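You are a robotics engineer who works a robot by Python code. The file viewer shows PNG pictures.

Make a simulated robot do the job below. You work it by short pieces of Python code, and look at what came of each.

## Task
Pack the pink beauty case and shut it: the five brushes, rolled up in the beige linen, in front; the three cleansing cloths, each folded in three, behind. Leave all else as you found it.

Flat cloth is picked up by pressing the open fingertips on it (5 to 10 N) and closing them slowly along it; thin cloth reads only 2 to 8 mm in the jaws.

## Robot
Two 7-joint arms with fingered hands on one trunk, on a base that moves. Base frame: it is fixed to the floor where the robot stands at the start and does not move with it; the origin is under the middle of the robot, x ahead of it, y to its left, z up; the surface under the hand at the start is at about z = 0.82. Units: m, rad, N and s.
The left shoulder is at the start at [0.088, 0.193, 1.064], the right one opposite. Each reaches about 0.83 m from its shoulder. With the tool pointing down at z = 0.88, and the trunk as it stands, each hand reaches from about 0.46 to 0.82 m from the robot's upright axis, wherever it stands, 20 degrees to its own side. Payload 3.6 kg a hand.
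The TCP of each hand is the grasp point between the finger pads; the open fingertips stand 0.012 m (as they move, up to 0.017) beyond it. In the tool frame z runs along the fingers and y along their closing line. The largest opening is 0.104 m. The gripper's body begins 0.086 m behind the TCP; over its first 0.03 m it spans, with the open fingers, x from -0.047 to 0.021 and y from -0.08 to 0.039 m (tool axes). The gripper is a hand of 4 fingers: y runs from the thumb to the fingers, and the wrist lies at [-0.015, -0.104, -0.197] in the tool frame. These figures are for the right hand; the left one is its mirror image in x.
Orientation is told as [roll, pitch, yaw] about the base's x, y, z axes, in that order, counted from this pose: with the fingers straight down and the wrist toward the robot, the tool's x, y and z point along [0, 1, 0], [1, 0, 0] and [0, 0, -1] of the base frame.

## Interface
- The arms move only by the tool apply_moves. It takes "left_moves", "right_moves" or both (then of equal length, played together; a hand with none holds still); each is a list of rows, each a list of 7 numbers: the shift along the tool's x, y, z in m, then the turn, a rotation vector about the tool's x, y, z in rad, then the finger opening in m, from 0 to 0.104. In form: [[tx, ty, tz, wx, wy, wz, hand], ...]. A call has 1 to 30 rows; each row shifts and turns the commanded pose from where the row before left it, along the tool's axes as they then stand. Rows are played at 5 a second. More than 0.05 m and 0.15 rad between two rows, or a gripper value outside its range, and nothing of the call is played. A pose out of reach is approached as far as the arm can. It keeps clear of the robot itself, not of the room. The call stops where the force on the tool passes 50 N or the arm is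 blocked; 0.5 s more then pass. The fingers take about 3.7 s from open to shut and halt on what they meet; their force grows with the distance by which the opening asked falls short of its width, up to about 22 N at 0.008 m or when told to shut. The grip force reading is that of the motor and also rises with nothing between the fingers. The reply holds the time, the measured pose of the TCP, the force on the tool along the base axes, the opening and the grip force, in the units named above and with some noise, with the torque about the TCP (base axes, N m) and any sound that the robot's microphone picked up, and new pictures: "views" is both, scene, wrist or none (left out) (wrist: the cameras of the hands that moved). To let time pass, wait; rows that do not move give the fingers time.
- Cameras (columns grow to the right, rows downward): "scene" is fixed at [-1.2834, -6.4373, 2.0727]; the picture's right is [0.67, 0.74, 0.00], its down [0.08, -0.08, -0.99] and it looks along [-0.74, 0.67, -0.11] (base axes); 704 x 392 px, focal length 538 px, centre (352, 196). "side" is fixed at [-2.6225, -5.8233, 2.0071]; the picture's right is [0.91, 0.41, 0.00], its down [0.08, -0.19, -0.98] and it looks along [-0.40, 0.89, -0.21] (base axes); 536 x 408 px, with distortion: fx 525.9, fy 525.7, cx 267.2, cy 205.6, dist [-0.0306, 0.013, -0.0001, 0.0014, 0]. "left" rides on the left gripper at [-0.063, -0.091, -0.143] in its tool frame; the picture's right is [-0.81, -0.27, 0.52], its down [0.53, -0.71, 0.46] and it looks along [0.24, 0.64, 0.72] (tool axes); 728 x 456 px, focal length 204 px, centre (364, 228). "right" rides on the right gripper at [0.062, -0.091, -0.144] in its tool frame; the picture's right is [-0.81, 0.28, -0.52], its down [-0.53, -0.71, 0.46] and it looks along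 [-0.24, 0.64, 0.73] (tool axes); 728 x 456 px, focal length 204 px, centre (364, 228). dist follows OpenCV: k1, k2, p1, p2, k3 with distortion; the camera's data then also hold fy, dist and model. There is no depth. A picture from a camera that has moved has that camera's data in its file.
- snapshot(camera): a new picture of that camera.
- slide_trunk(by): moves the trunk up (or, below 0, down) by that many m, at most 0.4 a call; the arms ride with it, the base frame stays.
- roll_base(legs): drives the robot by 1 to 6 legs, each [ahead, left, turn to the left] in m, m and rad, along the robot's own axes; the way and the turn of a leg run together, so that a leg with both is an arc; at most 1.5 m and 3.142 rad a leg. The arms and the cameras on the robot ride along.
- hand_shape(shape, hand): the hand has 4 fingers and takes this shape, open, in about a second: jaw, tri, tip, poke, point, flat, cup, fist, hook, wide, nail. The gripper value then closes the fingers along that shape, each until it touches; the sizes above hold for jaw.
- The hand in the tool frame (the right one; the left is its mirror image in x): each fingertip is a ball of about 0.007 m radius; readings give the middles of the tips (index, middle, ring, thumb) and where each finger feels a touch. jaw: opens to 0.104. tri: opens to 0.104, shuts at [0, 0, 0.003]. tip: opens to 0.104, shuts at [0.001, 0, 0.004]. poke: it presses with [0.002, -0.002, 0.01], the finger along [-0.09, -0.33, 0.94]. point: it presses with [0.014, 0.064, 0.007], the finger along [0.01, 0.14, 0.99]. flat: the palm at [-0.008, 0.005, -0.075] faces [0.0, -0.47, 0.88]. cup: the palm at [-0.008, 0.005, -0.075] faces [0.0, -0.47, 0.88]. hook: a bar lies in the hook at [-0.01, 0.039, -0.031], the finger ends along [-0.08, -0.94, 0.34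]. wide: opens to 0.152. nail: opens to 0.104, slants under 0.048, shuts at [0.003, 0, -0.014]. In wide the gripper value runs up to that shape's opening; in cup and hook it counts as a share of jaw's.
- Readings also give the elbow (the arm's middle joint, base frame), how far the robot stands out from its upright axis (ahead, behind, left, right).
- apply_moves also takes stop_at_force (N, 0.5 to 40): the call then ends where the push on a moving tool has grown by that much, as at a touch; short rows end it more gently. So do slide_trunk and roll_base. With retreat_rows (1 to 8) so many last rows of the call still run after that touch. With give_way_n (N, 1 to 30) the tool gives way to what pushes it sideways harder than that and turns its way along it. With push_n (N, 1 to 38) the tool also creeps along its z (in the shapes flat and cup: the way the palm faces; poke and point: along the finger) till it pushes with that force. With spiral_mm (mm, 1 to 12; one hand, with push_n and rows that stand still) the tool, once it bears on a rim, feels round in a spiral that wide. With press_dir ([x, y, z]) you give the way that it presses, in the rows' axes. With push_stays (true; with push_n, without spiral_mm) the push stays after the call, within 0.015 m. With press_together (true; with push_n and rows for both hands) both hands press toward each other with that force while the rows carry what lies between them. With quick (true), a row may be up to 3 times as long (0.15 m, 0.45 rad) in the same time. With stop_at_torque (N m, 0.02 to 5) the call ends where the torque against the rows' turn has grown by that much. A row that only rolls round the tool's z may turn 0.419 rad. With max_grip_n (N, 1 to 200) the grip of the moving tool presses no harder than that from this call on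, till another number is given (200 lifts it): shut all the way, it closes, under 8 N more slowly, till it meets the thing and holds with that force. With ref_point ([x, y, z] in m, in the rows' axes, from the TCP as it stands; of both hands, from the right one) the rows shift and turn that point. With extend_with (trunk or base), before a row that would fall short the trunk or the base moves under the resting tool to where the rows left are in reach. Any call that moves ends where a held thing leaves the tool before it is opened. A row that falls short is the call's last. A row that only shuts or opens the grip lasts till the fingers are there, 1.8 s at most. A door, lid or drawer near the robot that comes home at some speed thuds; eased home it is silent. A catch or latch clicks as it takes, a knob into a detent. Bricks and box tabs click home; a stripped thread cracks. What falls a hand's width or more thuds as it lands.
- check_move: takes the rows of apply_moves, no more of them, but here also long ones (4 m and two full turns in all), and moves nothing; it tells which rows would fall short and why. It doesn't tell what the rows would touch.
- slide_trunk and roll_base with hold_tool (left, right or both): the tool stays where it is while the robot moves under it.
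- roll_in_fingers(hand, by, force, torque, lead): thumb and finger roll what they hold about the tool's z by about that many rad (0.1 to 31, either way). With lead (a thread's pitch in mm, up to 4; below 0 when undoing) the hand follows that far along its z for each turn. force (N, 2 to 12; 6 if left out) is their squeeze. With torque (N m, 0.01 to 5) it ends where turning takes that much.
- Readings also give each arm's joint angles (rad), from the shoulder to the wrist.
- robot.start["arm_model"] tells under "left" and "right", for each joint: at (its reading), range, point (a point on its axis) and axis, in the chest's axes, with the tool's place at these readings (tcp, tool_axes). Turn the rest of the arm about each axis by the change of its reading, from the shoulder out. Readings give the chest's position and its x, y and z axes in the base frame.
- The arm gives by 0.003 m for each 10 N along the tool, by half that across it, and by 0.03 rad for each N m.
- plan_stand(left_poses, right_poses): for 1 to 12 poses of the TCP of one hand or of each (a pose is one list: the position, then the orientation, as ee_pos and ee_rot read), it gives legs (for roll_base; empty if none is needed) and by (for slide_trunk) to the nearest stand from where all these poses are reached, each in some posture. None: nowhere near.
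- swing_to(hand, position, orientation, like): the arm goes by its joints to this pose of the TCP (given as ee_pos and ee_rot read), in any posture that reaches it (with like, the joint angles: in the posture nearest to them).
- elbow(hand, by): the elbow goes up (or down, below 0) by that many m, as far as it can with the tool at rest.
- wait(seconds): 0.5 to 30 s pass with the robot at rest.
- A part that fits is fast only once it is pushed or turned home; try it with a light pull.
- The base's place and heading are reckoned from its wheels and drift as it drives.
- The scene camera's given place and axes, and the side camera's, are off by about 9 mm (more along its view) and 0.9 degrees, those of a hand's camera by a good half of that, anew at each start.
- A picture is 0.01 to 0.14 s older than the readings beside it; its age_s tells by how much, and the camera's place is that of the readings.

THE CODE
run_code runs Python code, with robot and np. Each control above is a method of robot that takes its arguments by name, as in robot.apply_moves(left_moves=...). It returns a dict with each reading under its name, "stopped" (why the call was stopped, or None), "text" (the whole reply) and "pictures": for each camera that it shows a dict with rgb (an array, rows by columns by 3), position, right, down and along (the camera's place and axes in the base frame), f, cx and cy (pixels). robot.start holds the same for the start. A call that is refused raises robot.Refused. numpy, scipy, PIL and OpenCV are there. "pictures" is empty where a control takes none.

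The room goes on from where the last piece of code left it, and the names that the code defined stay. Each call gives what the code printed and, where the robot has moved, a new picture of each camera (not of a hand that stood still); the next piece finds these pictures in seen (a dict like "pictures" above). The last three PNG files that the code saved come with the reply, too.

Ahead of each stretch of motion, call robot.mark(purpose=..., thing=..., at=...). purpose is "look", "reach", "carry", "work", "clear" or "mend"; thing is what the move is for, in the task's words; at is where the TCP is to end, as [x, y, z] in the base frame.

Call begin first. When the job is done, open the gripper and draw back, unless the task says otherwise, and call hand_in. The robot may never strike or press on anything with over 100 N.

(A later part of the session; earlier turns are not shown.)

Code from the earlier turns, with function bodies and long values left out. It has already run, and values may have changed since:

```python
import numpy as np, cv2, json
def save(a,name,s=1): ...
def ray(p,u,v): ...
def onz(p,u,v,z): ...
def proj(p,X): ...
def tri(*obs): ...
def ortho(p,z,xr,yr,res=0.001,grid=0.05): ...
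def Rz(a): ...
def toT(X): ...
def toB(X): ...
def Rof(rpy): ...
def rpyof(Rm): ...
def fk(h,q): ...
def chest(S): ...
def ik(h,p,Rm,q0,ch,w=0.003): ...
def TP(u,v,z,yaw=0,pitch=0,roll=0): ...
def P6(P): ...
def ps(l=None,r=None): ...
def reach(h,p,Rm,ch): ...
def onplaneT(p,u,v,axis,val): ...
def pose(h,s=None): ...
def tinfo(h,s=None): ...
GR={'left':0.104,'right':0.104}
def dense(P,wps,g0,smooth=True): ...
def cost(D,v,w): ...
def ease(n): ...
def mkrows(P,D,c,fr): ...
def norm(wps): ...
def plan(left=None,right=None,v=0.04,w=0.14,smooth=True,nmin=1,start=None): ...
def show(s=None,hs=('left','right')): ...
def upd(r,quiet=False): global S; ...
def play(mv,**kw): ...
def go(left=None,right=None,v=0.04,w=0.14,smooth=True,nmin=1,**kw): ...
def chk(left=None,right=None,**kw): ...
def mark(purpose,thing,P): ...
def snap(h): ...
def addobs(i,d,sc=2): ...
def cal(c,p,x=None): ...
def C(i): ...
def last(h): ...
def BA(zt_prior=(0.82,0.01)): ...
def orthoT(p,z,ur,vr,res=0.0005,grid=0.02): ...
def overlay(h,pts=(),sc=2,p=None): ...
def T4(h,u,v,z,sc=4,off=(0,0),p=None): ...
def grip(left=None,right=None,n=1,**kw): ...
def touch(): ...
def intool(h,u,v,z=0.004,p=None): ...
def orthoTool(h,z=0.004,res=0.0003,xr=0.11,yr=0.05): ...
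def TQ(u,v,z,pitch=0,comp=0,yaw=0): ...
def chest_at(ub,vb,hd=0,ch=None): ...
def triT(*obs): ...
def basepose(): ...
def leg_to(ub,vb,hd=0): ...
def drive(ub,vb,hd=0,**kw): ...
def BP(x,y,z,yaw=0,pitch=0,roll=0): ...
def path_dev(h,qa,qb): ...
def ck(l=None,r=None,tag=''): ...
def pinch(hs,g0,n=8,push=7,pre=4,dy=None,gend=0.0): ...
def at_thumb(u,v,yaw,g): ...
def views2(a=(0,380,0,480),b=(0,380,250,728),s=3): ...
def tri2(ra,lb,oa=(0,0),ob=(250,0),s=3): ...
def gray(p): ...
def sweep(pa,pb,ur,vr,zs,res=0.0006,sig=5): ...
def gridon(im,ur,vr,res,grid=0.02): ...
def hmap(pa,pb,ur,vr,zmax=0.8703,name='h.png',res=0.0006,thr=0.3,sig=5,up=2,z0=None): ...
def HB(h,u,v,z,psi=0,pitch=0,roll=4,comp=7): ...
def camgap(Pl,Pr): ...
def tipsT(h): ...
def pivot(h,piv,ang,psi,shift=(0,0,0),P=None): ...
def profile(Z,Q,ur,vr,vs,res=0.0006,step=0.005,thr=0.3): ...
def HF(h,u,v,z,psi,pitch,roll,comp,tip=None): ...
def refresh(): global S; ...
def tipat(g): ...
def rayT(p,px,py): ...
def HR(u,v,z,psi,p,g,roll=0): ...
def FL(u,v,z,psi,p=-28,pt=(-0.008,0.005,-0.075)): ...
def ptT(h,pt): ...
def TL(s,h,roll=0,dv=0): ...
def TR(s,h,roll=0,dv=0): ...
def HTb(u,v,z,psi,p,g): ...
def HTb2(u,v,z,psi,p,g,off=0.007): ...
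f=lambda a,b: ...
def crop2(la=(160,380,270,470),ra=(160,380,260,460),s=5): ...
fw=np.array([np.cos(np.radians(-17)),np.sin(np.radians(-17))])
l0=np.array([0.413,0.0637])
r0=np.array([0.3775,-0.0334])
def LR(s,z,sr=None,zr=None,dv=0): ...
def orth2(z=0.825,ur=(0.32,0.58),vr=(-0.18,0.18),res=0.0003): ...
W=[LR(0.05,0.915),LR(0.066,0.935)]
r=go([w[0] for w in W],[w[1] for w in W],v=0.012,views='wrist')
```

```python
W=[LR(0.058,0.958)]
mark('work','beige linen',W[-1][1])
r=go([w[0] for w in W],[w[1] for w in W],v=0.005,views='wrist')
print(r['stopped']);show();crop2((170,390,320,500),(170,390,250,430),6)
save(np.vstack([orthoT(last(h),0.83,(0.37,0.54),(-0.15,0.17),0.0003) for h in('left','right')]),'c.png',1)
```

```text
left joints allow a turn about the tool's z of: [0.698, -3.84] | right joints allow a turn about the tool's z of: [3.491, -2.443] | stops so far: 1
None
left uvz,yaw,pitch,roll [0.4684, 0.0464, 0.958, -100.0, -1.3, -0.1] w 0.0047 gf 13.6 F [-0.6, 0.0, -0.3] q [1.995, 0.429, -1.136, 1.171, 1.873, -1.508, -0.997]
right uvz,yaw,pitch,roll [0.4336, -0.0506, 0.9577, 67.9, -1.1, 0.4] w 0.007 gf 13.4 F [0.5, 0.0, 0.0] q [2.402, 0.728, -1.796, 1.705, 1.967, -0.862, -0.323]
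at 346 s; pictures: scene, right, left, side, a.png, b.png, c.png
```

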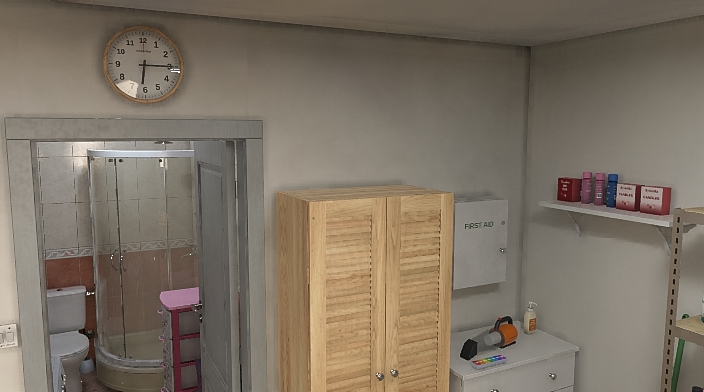

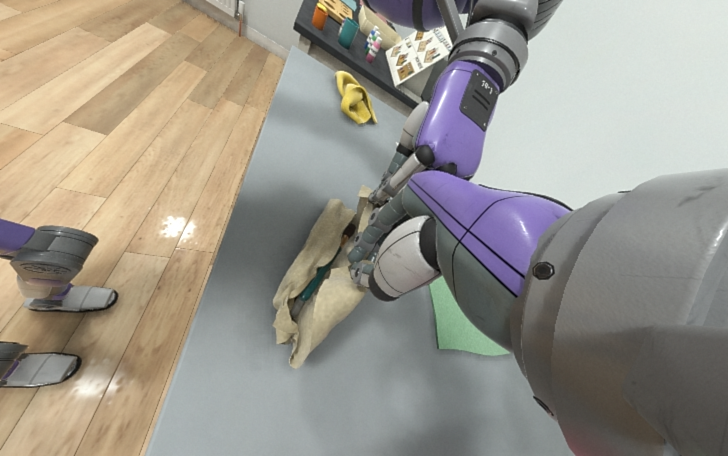

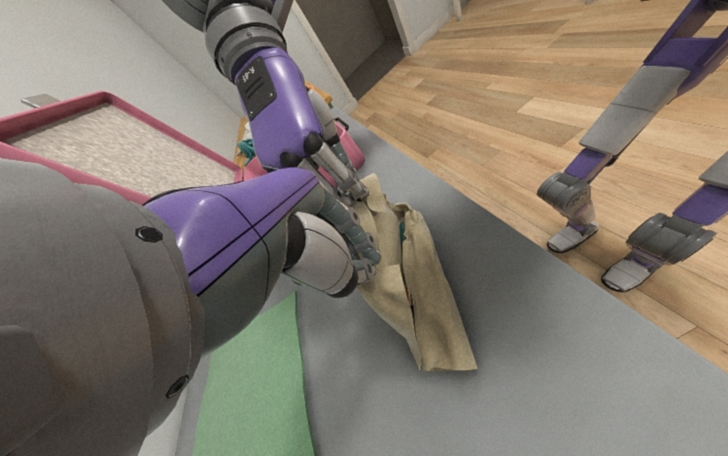

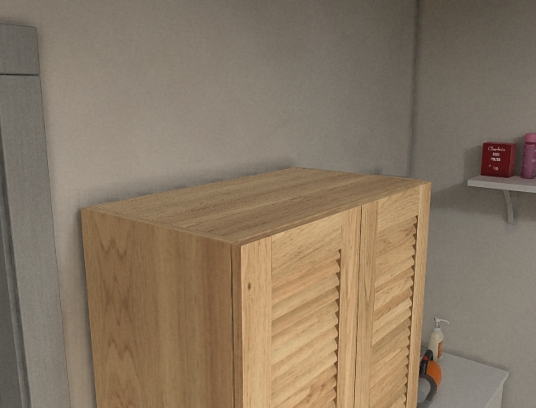

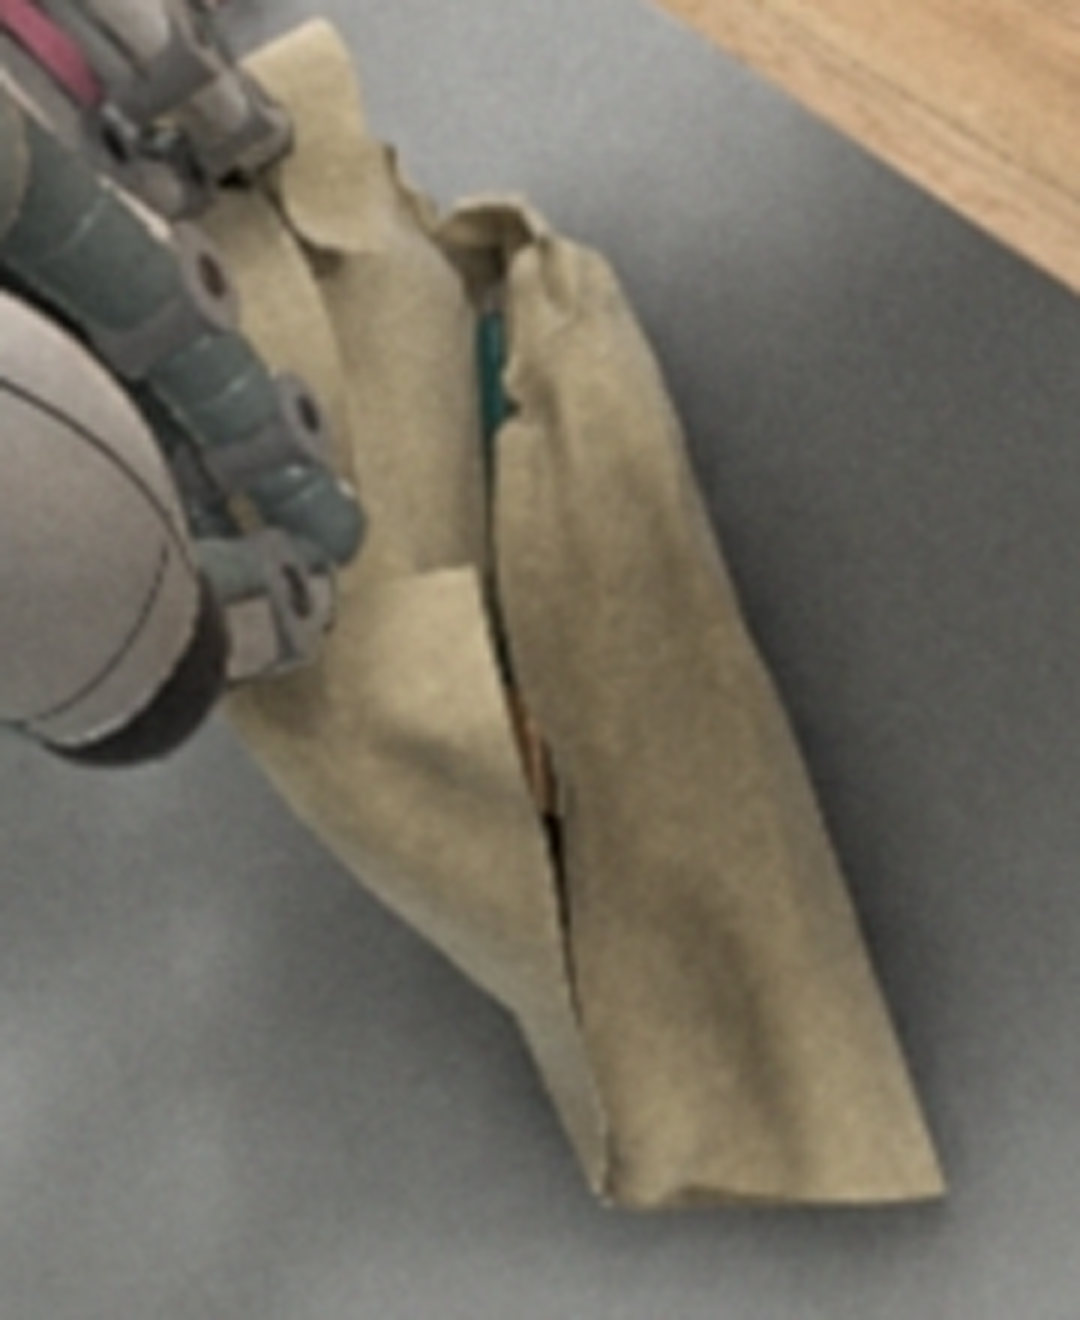

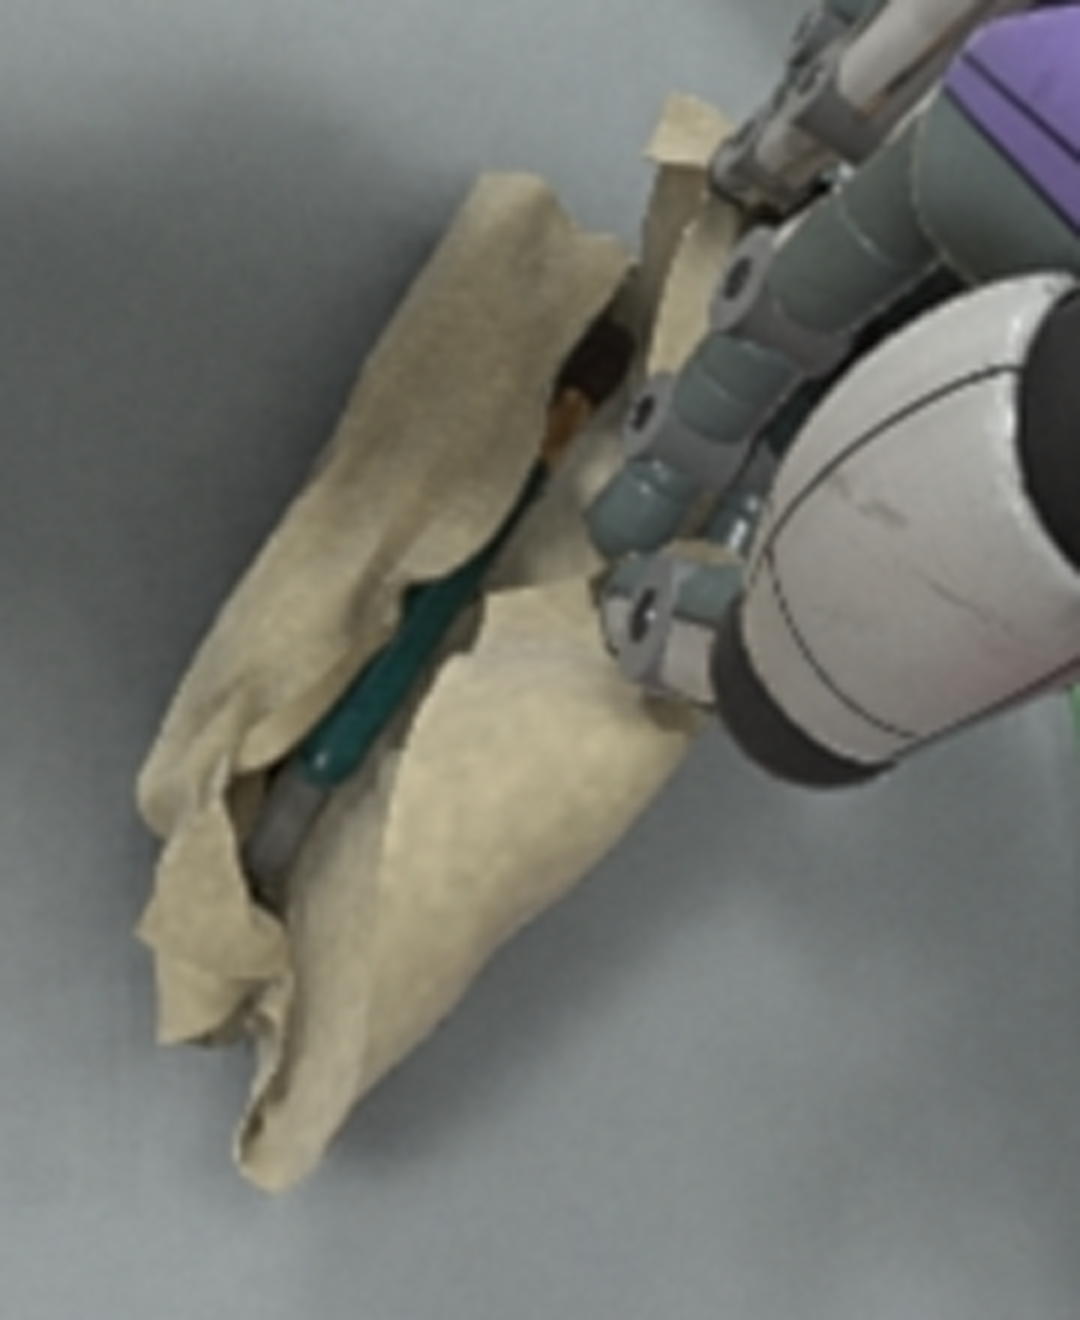

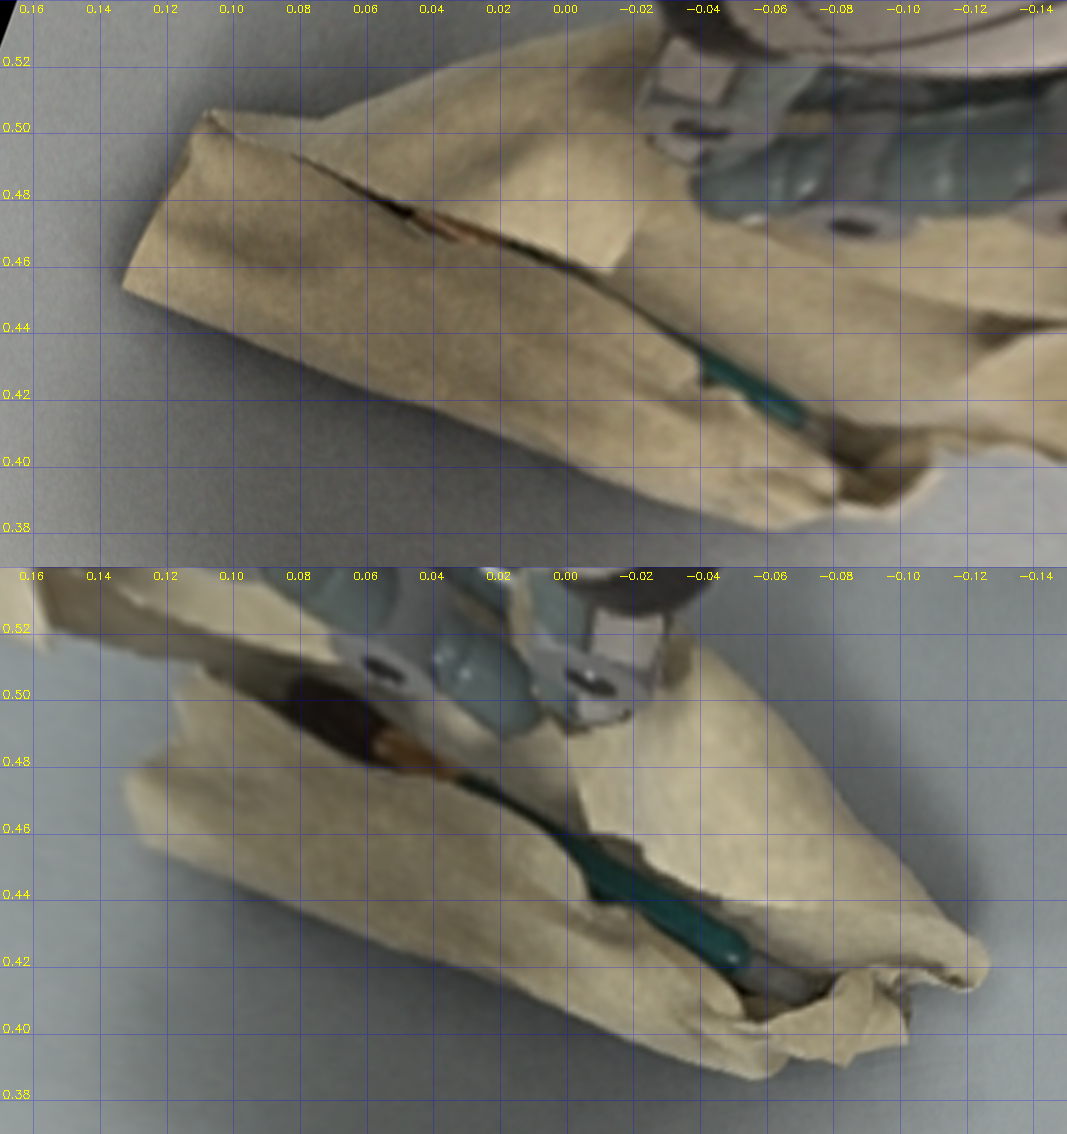

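```python
f2=np.array([np.cos(np.radians(-21)),np.sin(np.radians(-21))])
Fl=np.array([0.478,0.0425]);Fr=np.array([0.4425,-0.054])
def arc(phi,L,zf=0.846):
    s=-L*np.sin(np.radians(phi));z=zf+L*np.cos(np.radians(phi))+0.005
    a=Fl+f2*s;b=Fr+f2*s
    return TP(a[0],a[1],z,-102,-1.2),TP(b[0],b[1],z,68,-1.2)
W=[arc(25,0.108),arc(45,0.108),arc(65,0.108),arc(85,0.107),arc(99,0.105)]
for w in W: print(toT(w[0][0]).round(3),toT(w[1][0]).round(3))
ck([w[0] for w in W],[w[1] for w in W],'arc')
```

```text
[0.435 0.059 0.949] [ 0.4   -0.038  0.949]
[0.407 0.07  0.927] [ 0.371 -0.027  0.927]
[0.387 0.078 0.897] [ 0.351 -0.019  0.897]
[0.378 0.081 0.86 ] [ 0.343 -0.016  0.86 ]
[0.381 0.08  0.835] [ 0.346 -0.017  0.835]
arc | every row is in reach
at 346 s; pictures: scene, side
```

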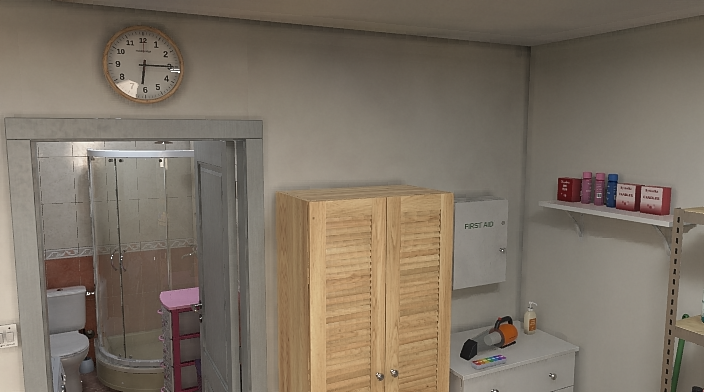

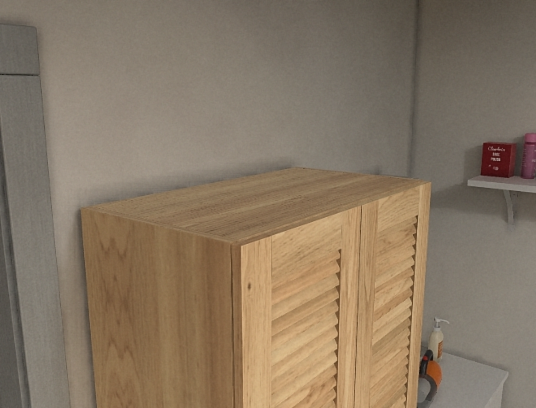

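```python
mark('work','beige linen',W[3][1])
r=go([w[0] for w in W[:4]],[w[1] for w in W[:4]],v=0.014,views='wrist')
print(r['stopped']);show();crop2((170,430,230,460),(170,430,280,510),5)
save(np.vstack([orthoT(last(h),0.83,(0.32,0.54),(-0.15,0.17),0.0004) for h in('left','right')]),'c.png',1)
```

```text
left joints allow a turn about the tool's z of: [2.443, -3.316] | right joints allow a turn about the tool's z of: [2.618, 0.0] | stops so far: 1
None
left uvz,yaw,pitch,roll [0.3789, 0.0808, 0.8597, -102.1, -1.2, 0.2] w 0.0047 gf 13.5 F [-0.8, 0.3, -0.4] q [1.728, 0.723, -1.162, 1.676, 1.808, -1.312, -0.937]
right uvz,yaw,pitch,roll [0.3424, -0.016, 0.8609, 68.3, -1.1, 0.2] w 0.007 gf 14.1 F [0.6, 0.3, 0.1] q [2.346, 0.744, -1.998, 2.08, 1.457, -0.59, 0.18]
at 349 s; pictures: scene, right, left, side, a.png, b.png, c.png
```

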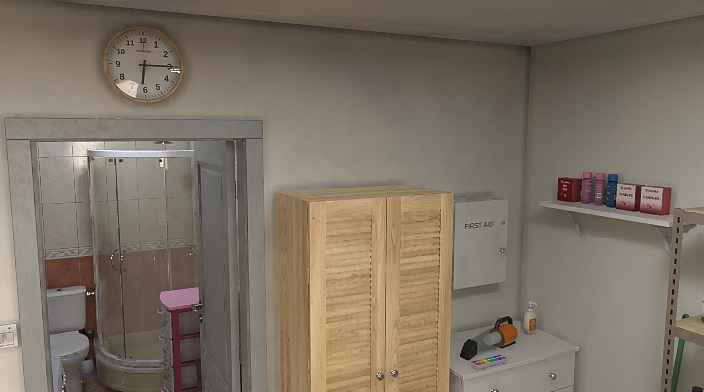

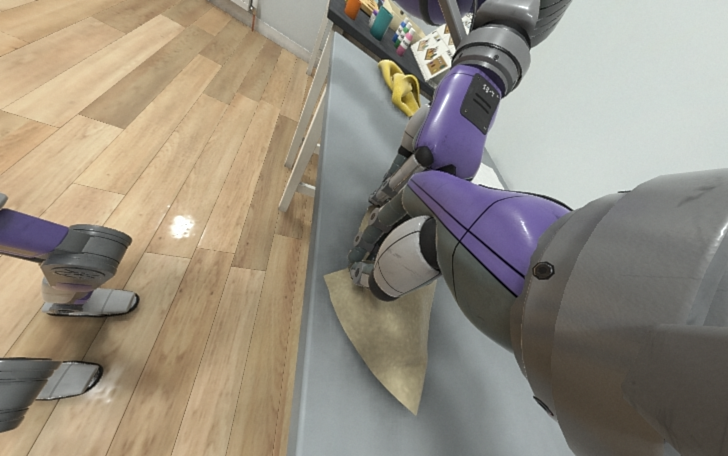

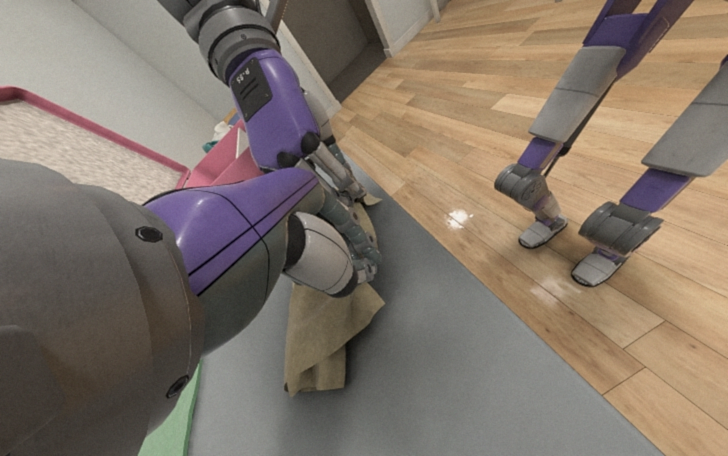

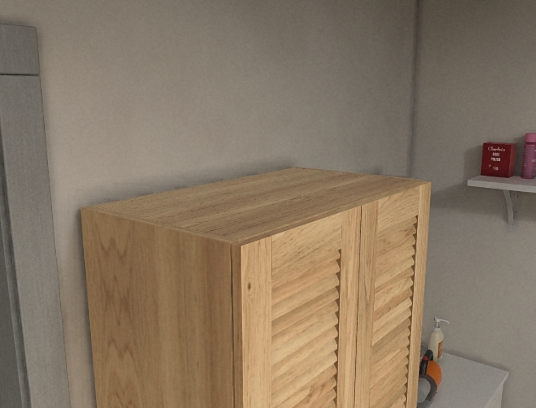

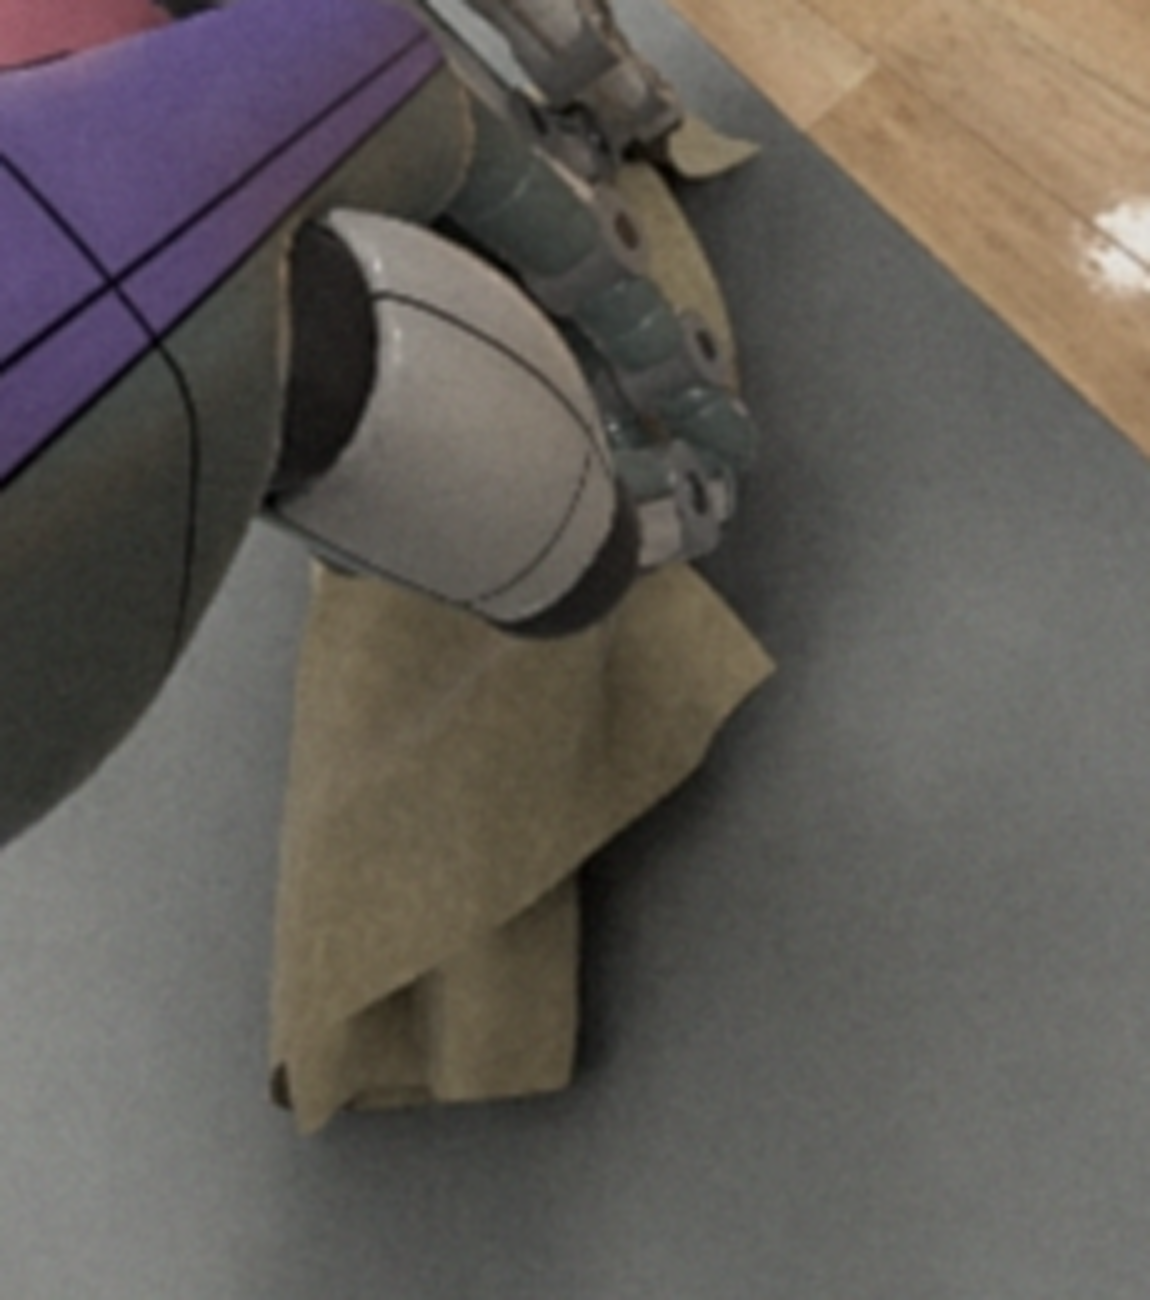

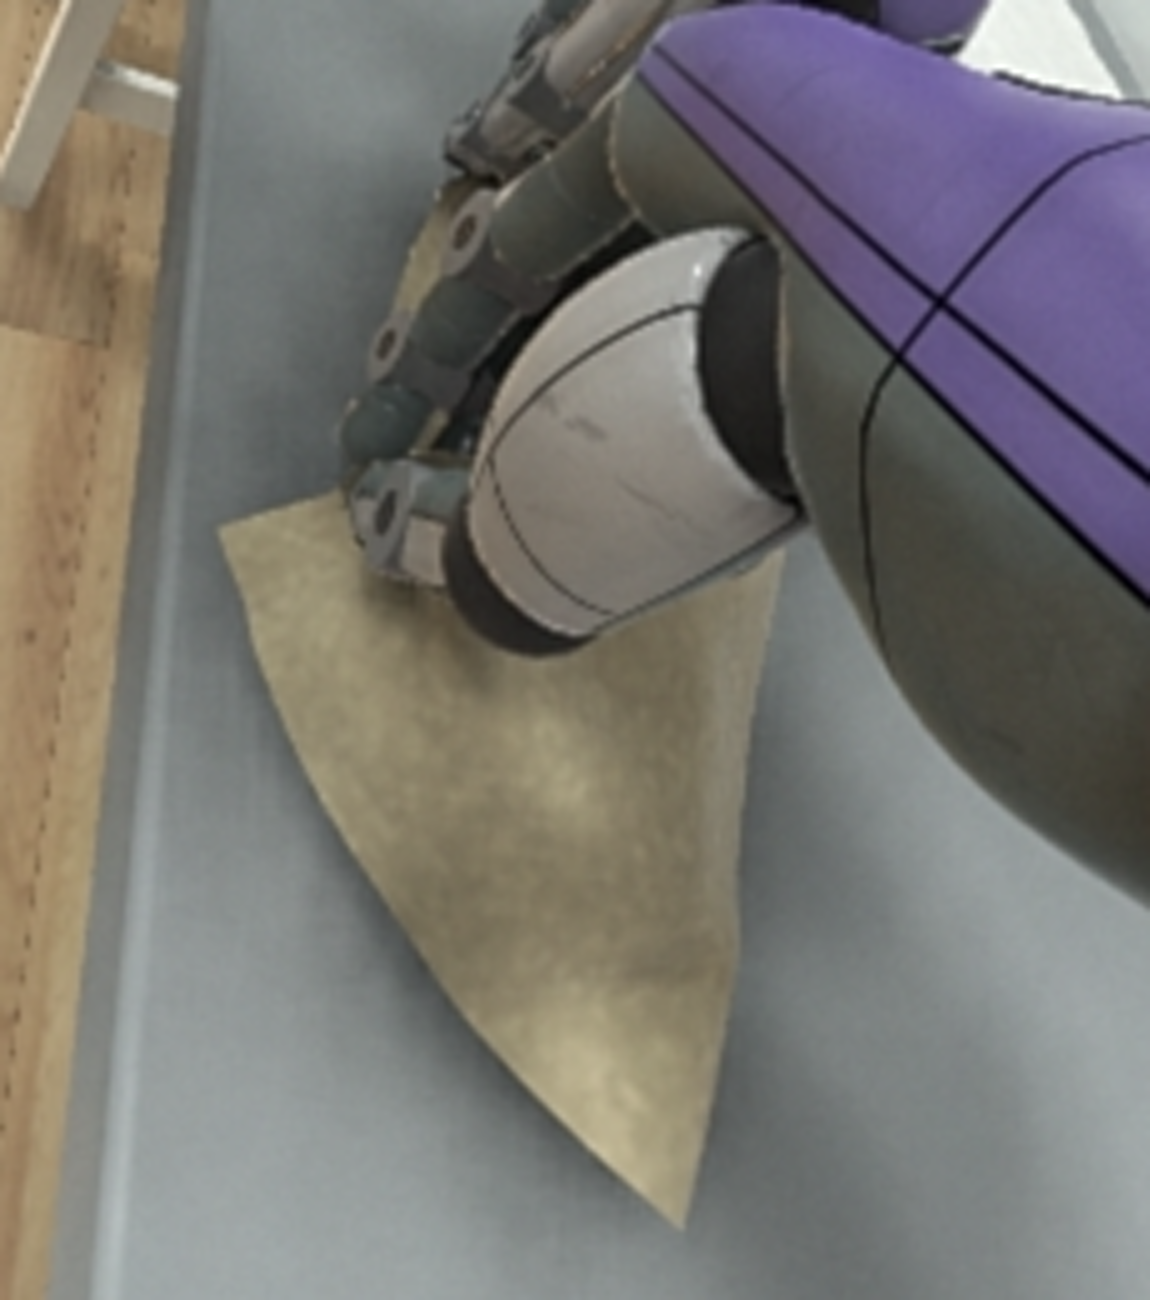

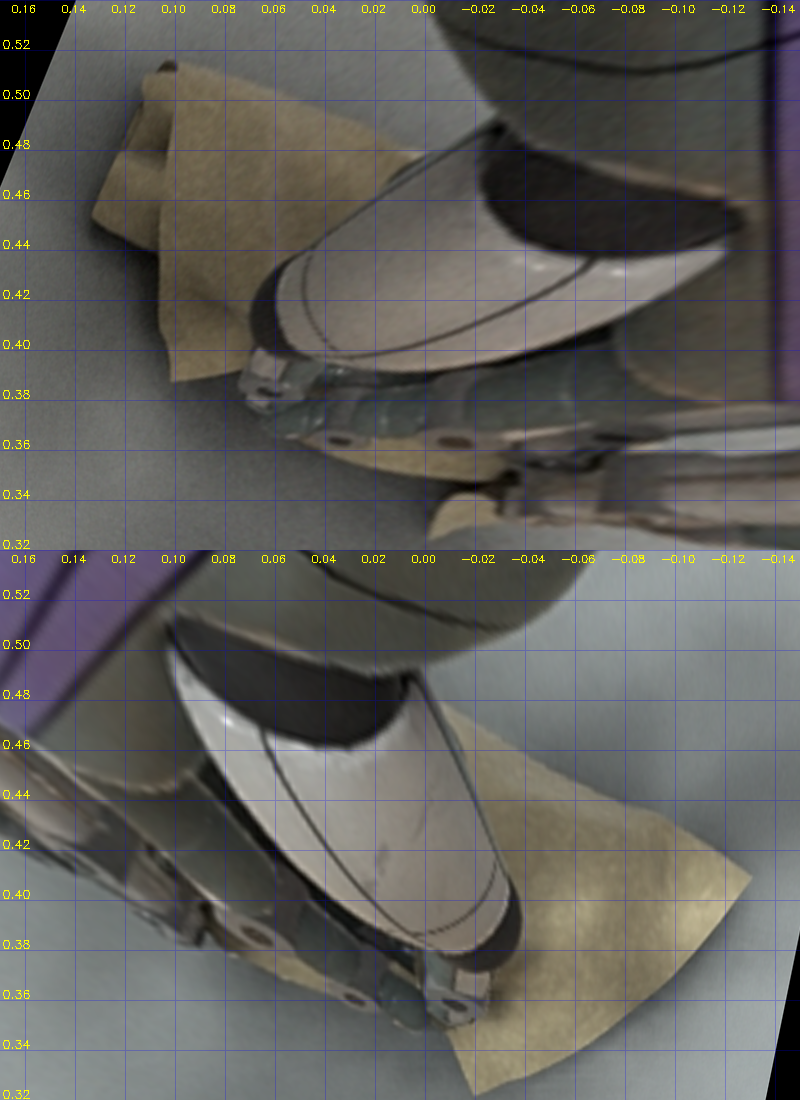

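```python
Ld=TP(0.376,0.0815,0.8335,-102,-1.2);Rd=TP(0.3425,-0.016,0.8335,68,-1.2)
mark('work','beige linen',Rd)
r=go([Ld],[Rd],v=0.012)
n=9
mv={'left_moves':[[0]*7]*2+[[0,-0.019/n,0,0,0,0,float(x)] for x in np.linspace(0.005,0.043,n+1)[1:]]+[[0,0,0,0,0,0,0.043]],
    'right_moves':[[0]*7]*2+[[0,-0.0215/n,0,0,0,0,float(x)] for x in np.linspace(0.007,0.05,n+1)[1:]]+[[0,0,0,0,0,0,0.05]]}
r=play(mv,push_n=3,views='wrist',max_grip_n=200)
print(r['stopped']);show();touch();print(tipsT('left'),tipsT('right'));crop2((170,430,230,460),(170,430,280,510),4)
```

```text
left joints allow a turn about the tool's z of: [2.443, -3.316] | right joints allow a turn about the tool's z of: [2.618, 0.0] | stops so far: 1
   left joints allow a turn about the tool's z of: [2.269, -3.491] | right joints allow a turn about the tool's z of: [2.443, 0.0] | stops so far: 1
None
left uvz,yaw,pitch,roll [0.3792, 0.0997, 0.833, -102.1, -1.1, -0.3] w 0.0402 gf 0.1 F [-0.8, 0.5, -0.1] q [1.67, 0.75, -1.157, 1.648, 1.799, -1.306, -1.011]
right uvz,yaw,pitch,roll [0.3345, -0.0361, 0.833, 67.9, -1.1, -0.4] w 0.048 gf 0.2 F [0.5, 0.1, 0.3] q [2.286, 0.805, -2.028, 2.114, 1.342, -0.562, 0.201]
left touch None tips [[-0.0092, 0.0292, 0.0037], [0.0093, 0.0274, 0.0038], [0.0255, -0.0082, -0.0545], [0.0015, -0.0285, 0.0031]]
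right touch None tips [[0.0091, 0.0318, 0.0046], [-0.0094, 0.0323, 0.0031], [-0.0249, -0.0069, -0.0547], [-0.0003, -0.0324, 0.0033]]
[[0.3641 0.0731 0.8299]
 [0.3825 0.0709 0.8297]
 [0.4063 0.1033 0.8872]
 [0.3866 0.1272 0.8294]] [[ 0.3381 -0.0032  0.8289]
 [ 0.3554 -0.0097  0.8306]
 [ 0.3542 -0.0527  0.8877]
 [ 0.3226 -0.0662  0.8291]]
at 353 s; pictures: scene, right, left, side, a.png, b.png
```

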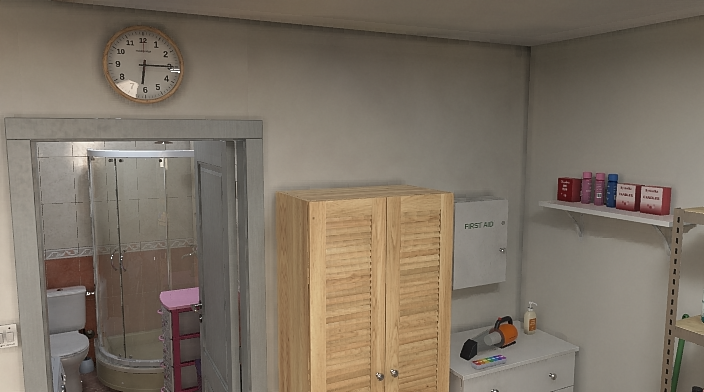

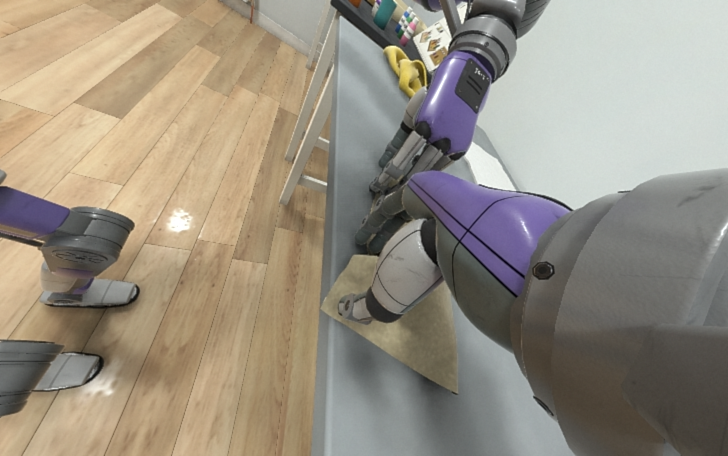

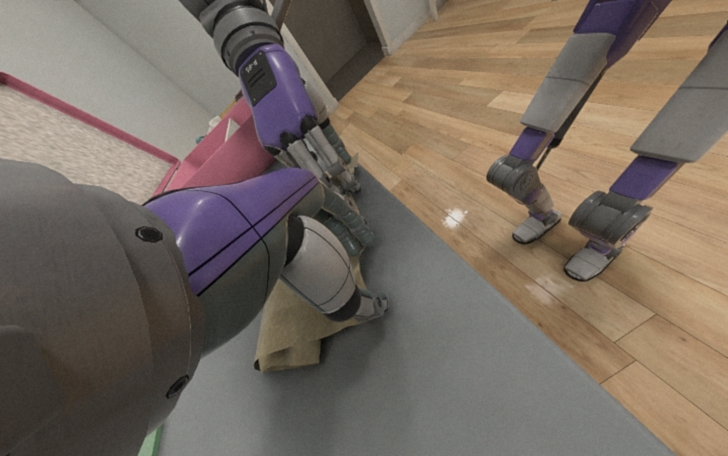

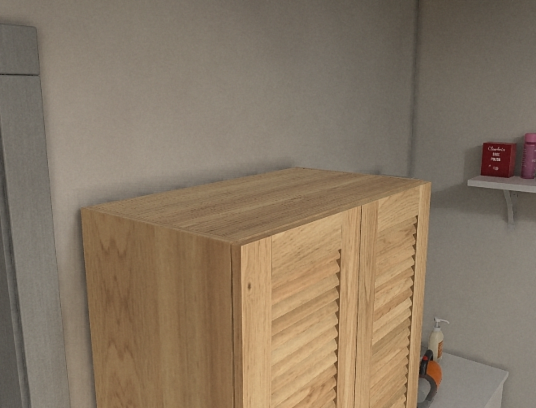

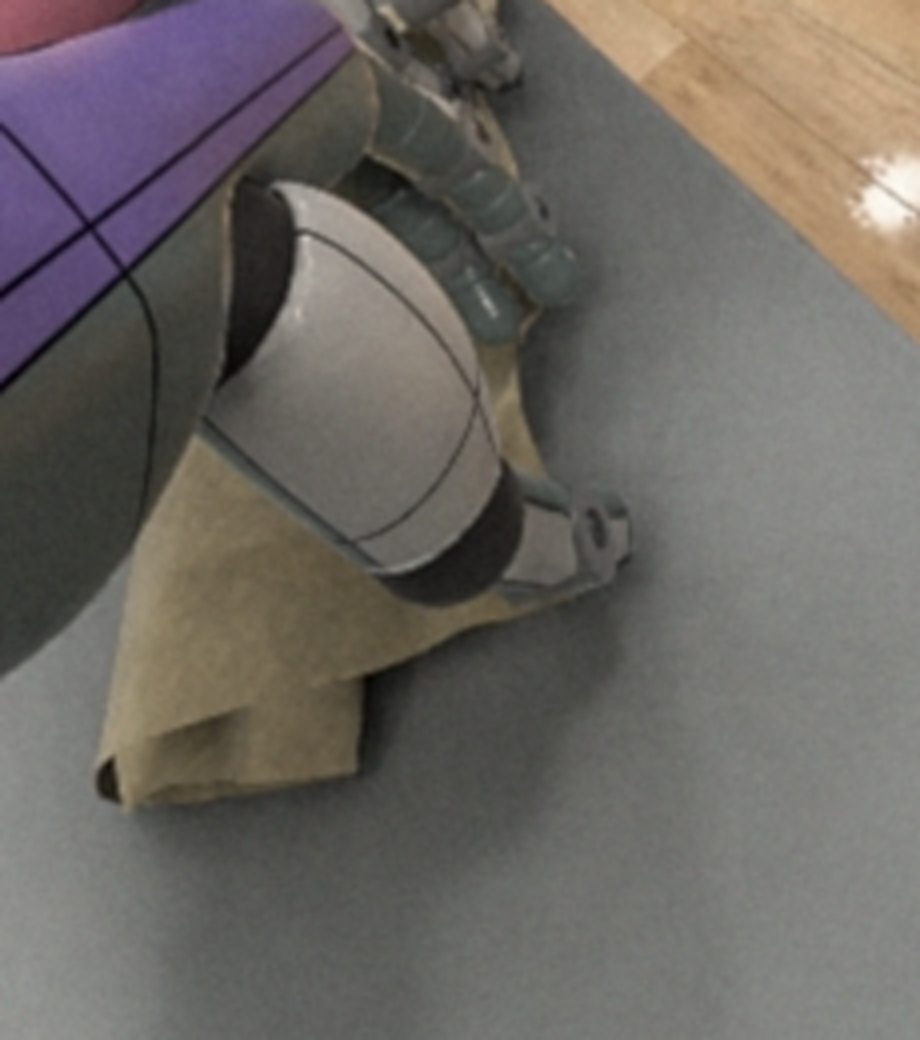

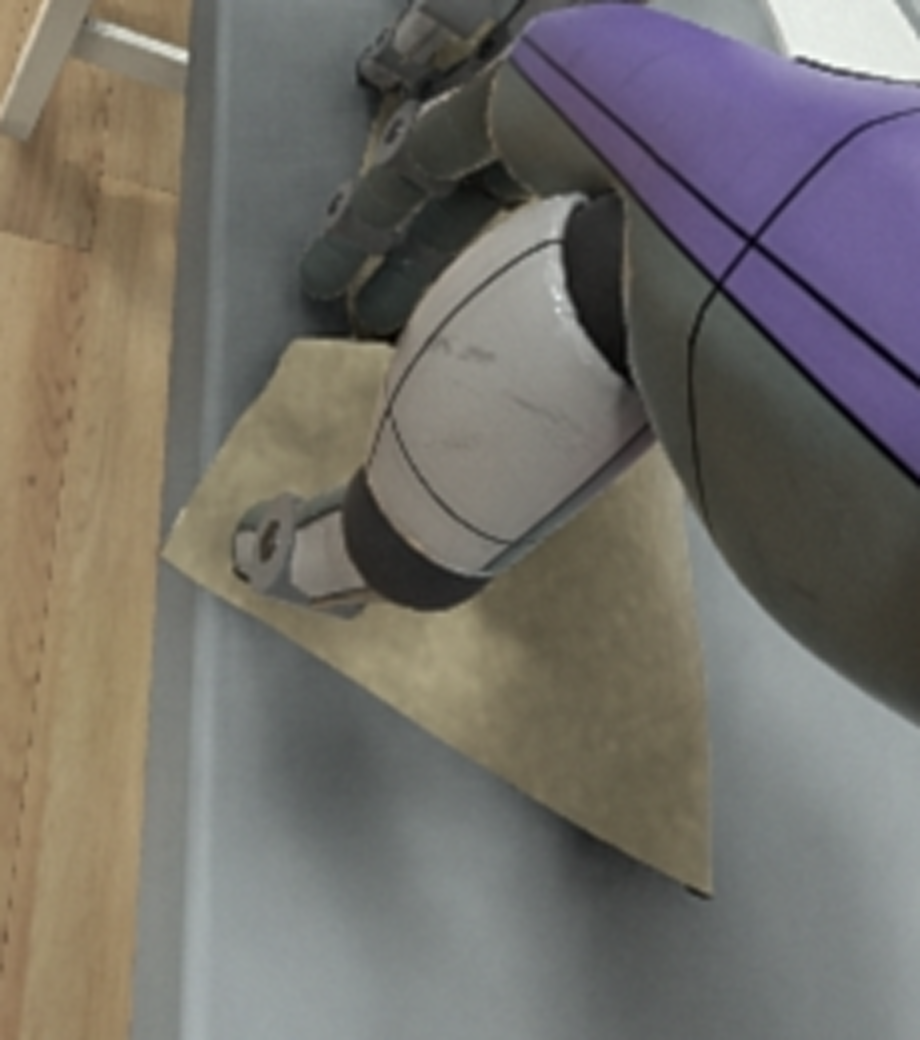

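```python
L=[(TP(0.381,0.105,0.865,-102,-1.2),0.045),(TP(0.45,0.20,0.905,-65,-5),0.06)]
Rr=[(TP(0.337,-0.036,0.868,66,-1.2),0.052),(TP(0.39,-0.03,0.905,25,0),0.07),(TP(0.432,0.006,0.895,-22,0),0.09)]
ck(L,Rr,'up');print(camgap(L[-1][0],Rr[-1][0]))
mark('reach','brushes rolled in the linen',TP(0.435,0.008,0.836))
r=go(L,Rr,v=0.03,w=0.14)
print(r['stopped'])
r=upd(robot.hand_shape(shape='jaw',hand='right'));GR['right']=0.104
show();snap('left');snap('right');views2(b=(0,380,200,678))
save(np.vstack([orthoT(last(h),0.83,(0.29,0.54),(-0.15,0.17),0.0004) for h in('left','right')]),'c.png',1)
```

```text
up | every row is in reach
0.1706206362242836
   left joints allow a turn about the tool's z of: [2.443, -3.316] | right joints allow a turn about the tool's z of: [1.745, -3.491] | stops so far: 1
None
   stops so far: 1
left uvz,yaw,pitch,roll [0.45, 0.2006, 0.9056, -64.9, -5.3, 0.1] w 0.0597 gf 0.0 F [-0.9, 0.1, 0.0] q [1.723, 0.991, -1.04, 1.635, 1.763, -1.138, -0.614]
right uvz,yaw,pitch,roll [0.4322, 0.0056, 0.8952, -21.8, 0.1, 0.2] w 0.1018 gf 0.0 F [0.1, 0.5, 0.3] q [2.339, 0.279, -1.85, 1.806, 1.101, -1.525, 1.951]
at 357 s; pictures: scene, right, left, side, a.png, b.png, c.png
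```

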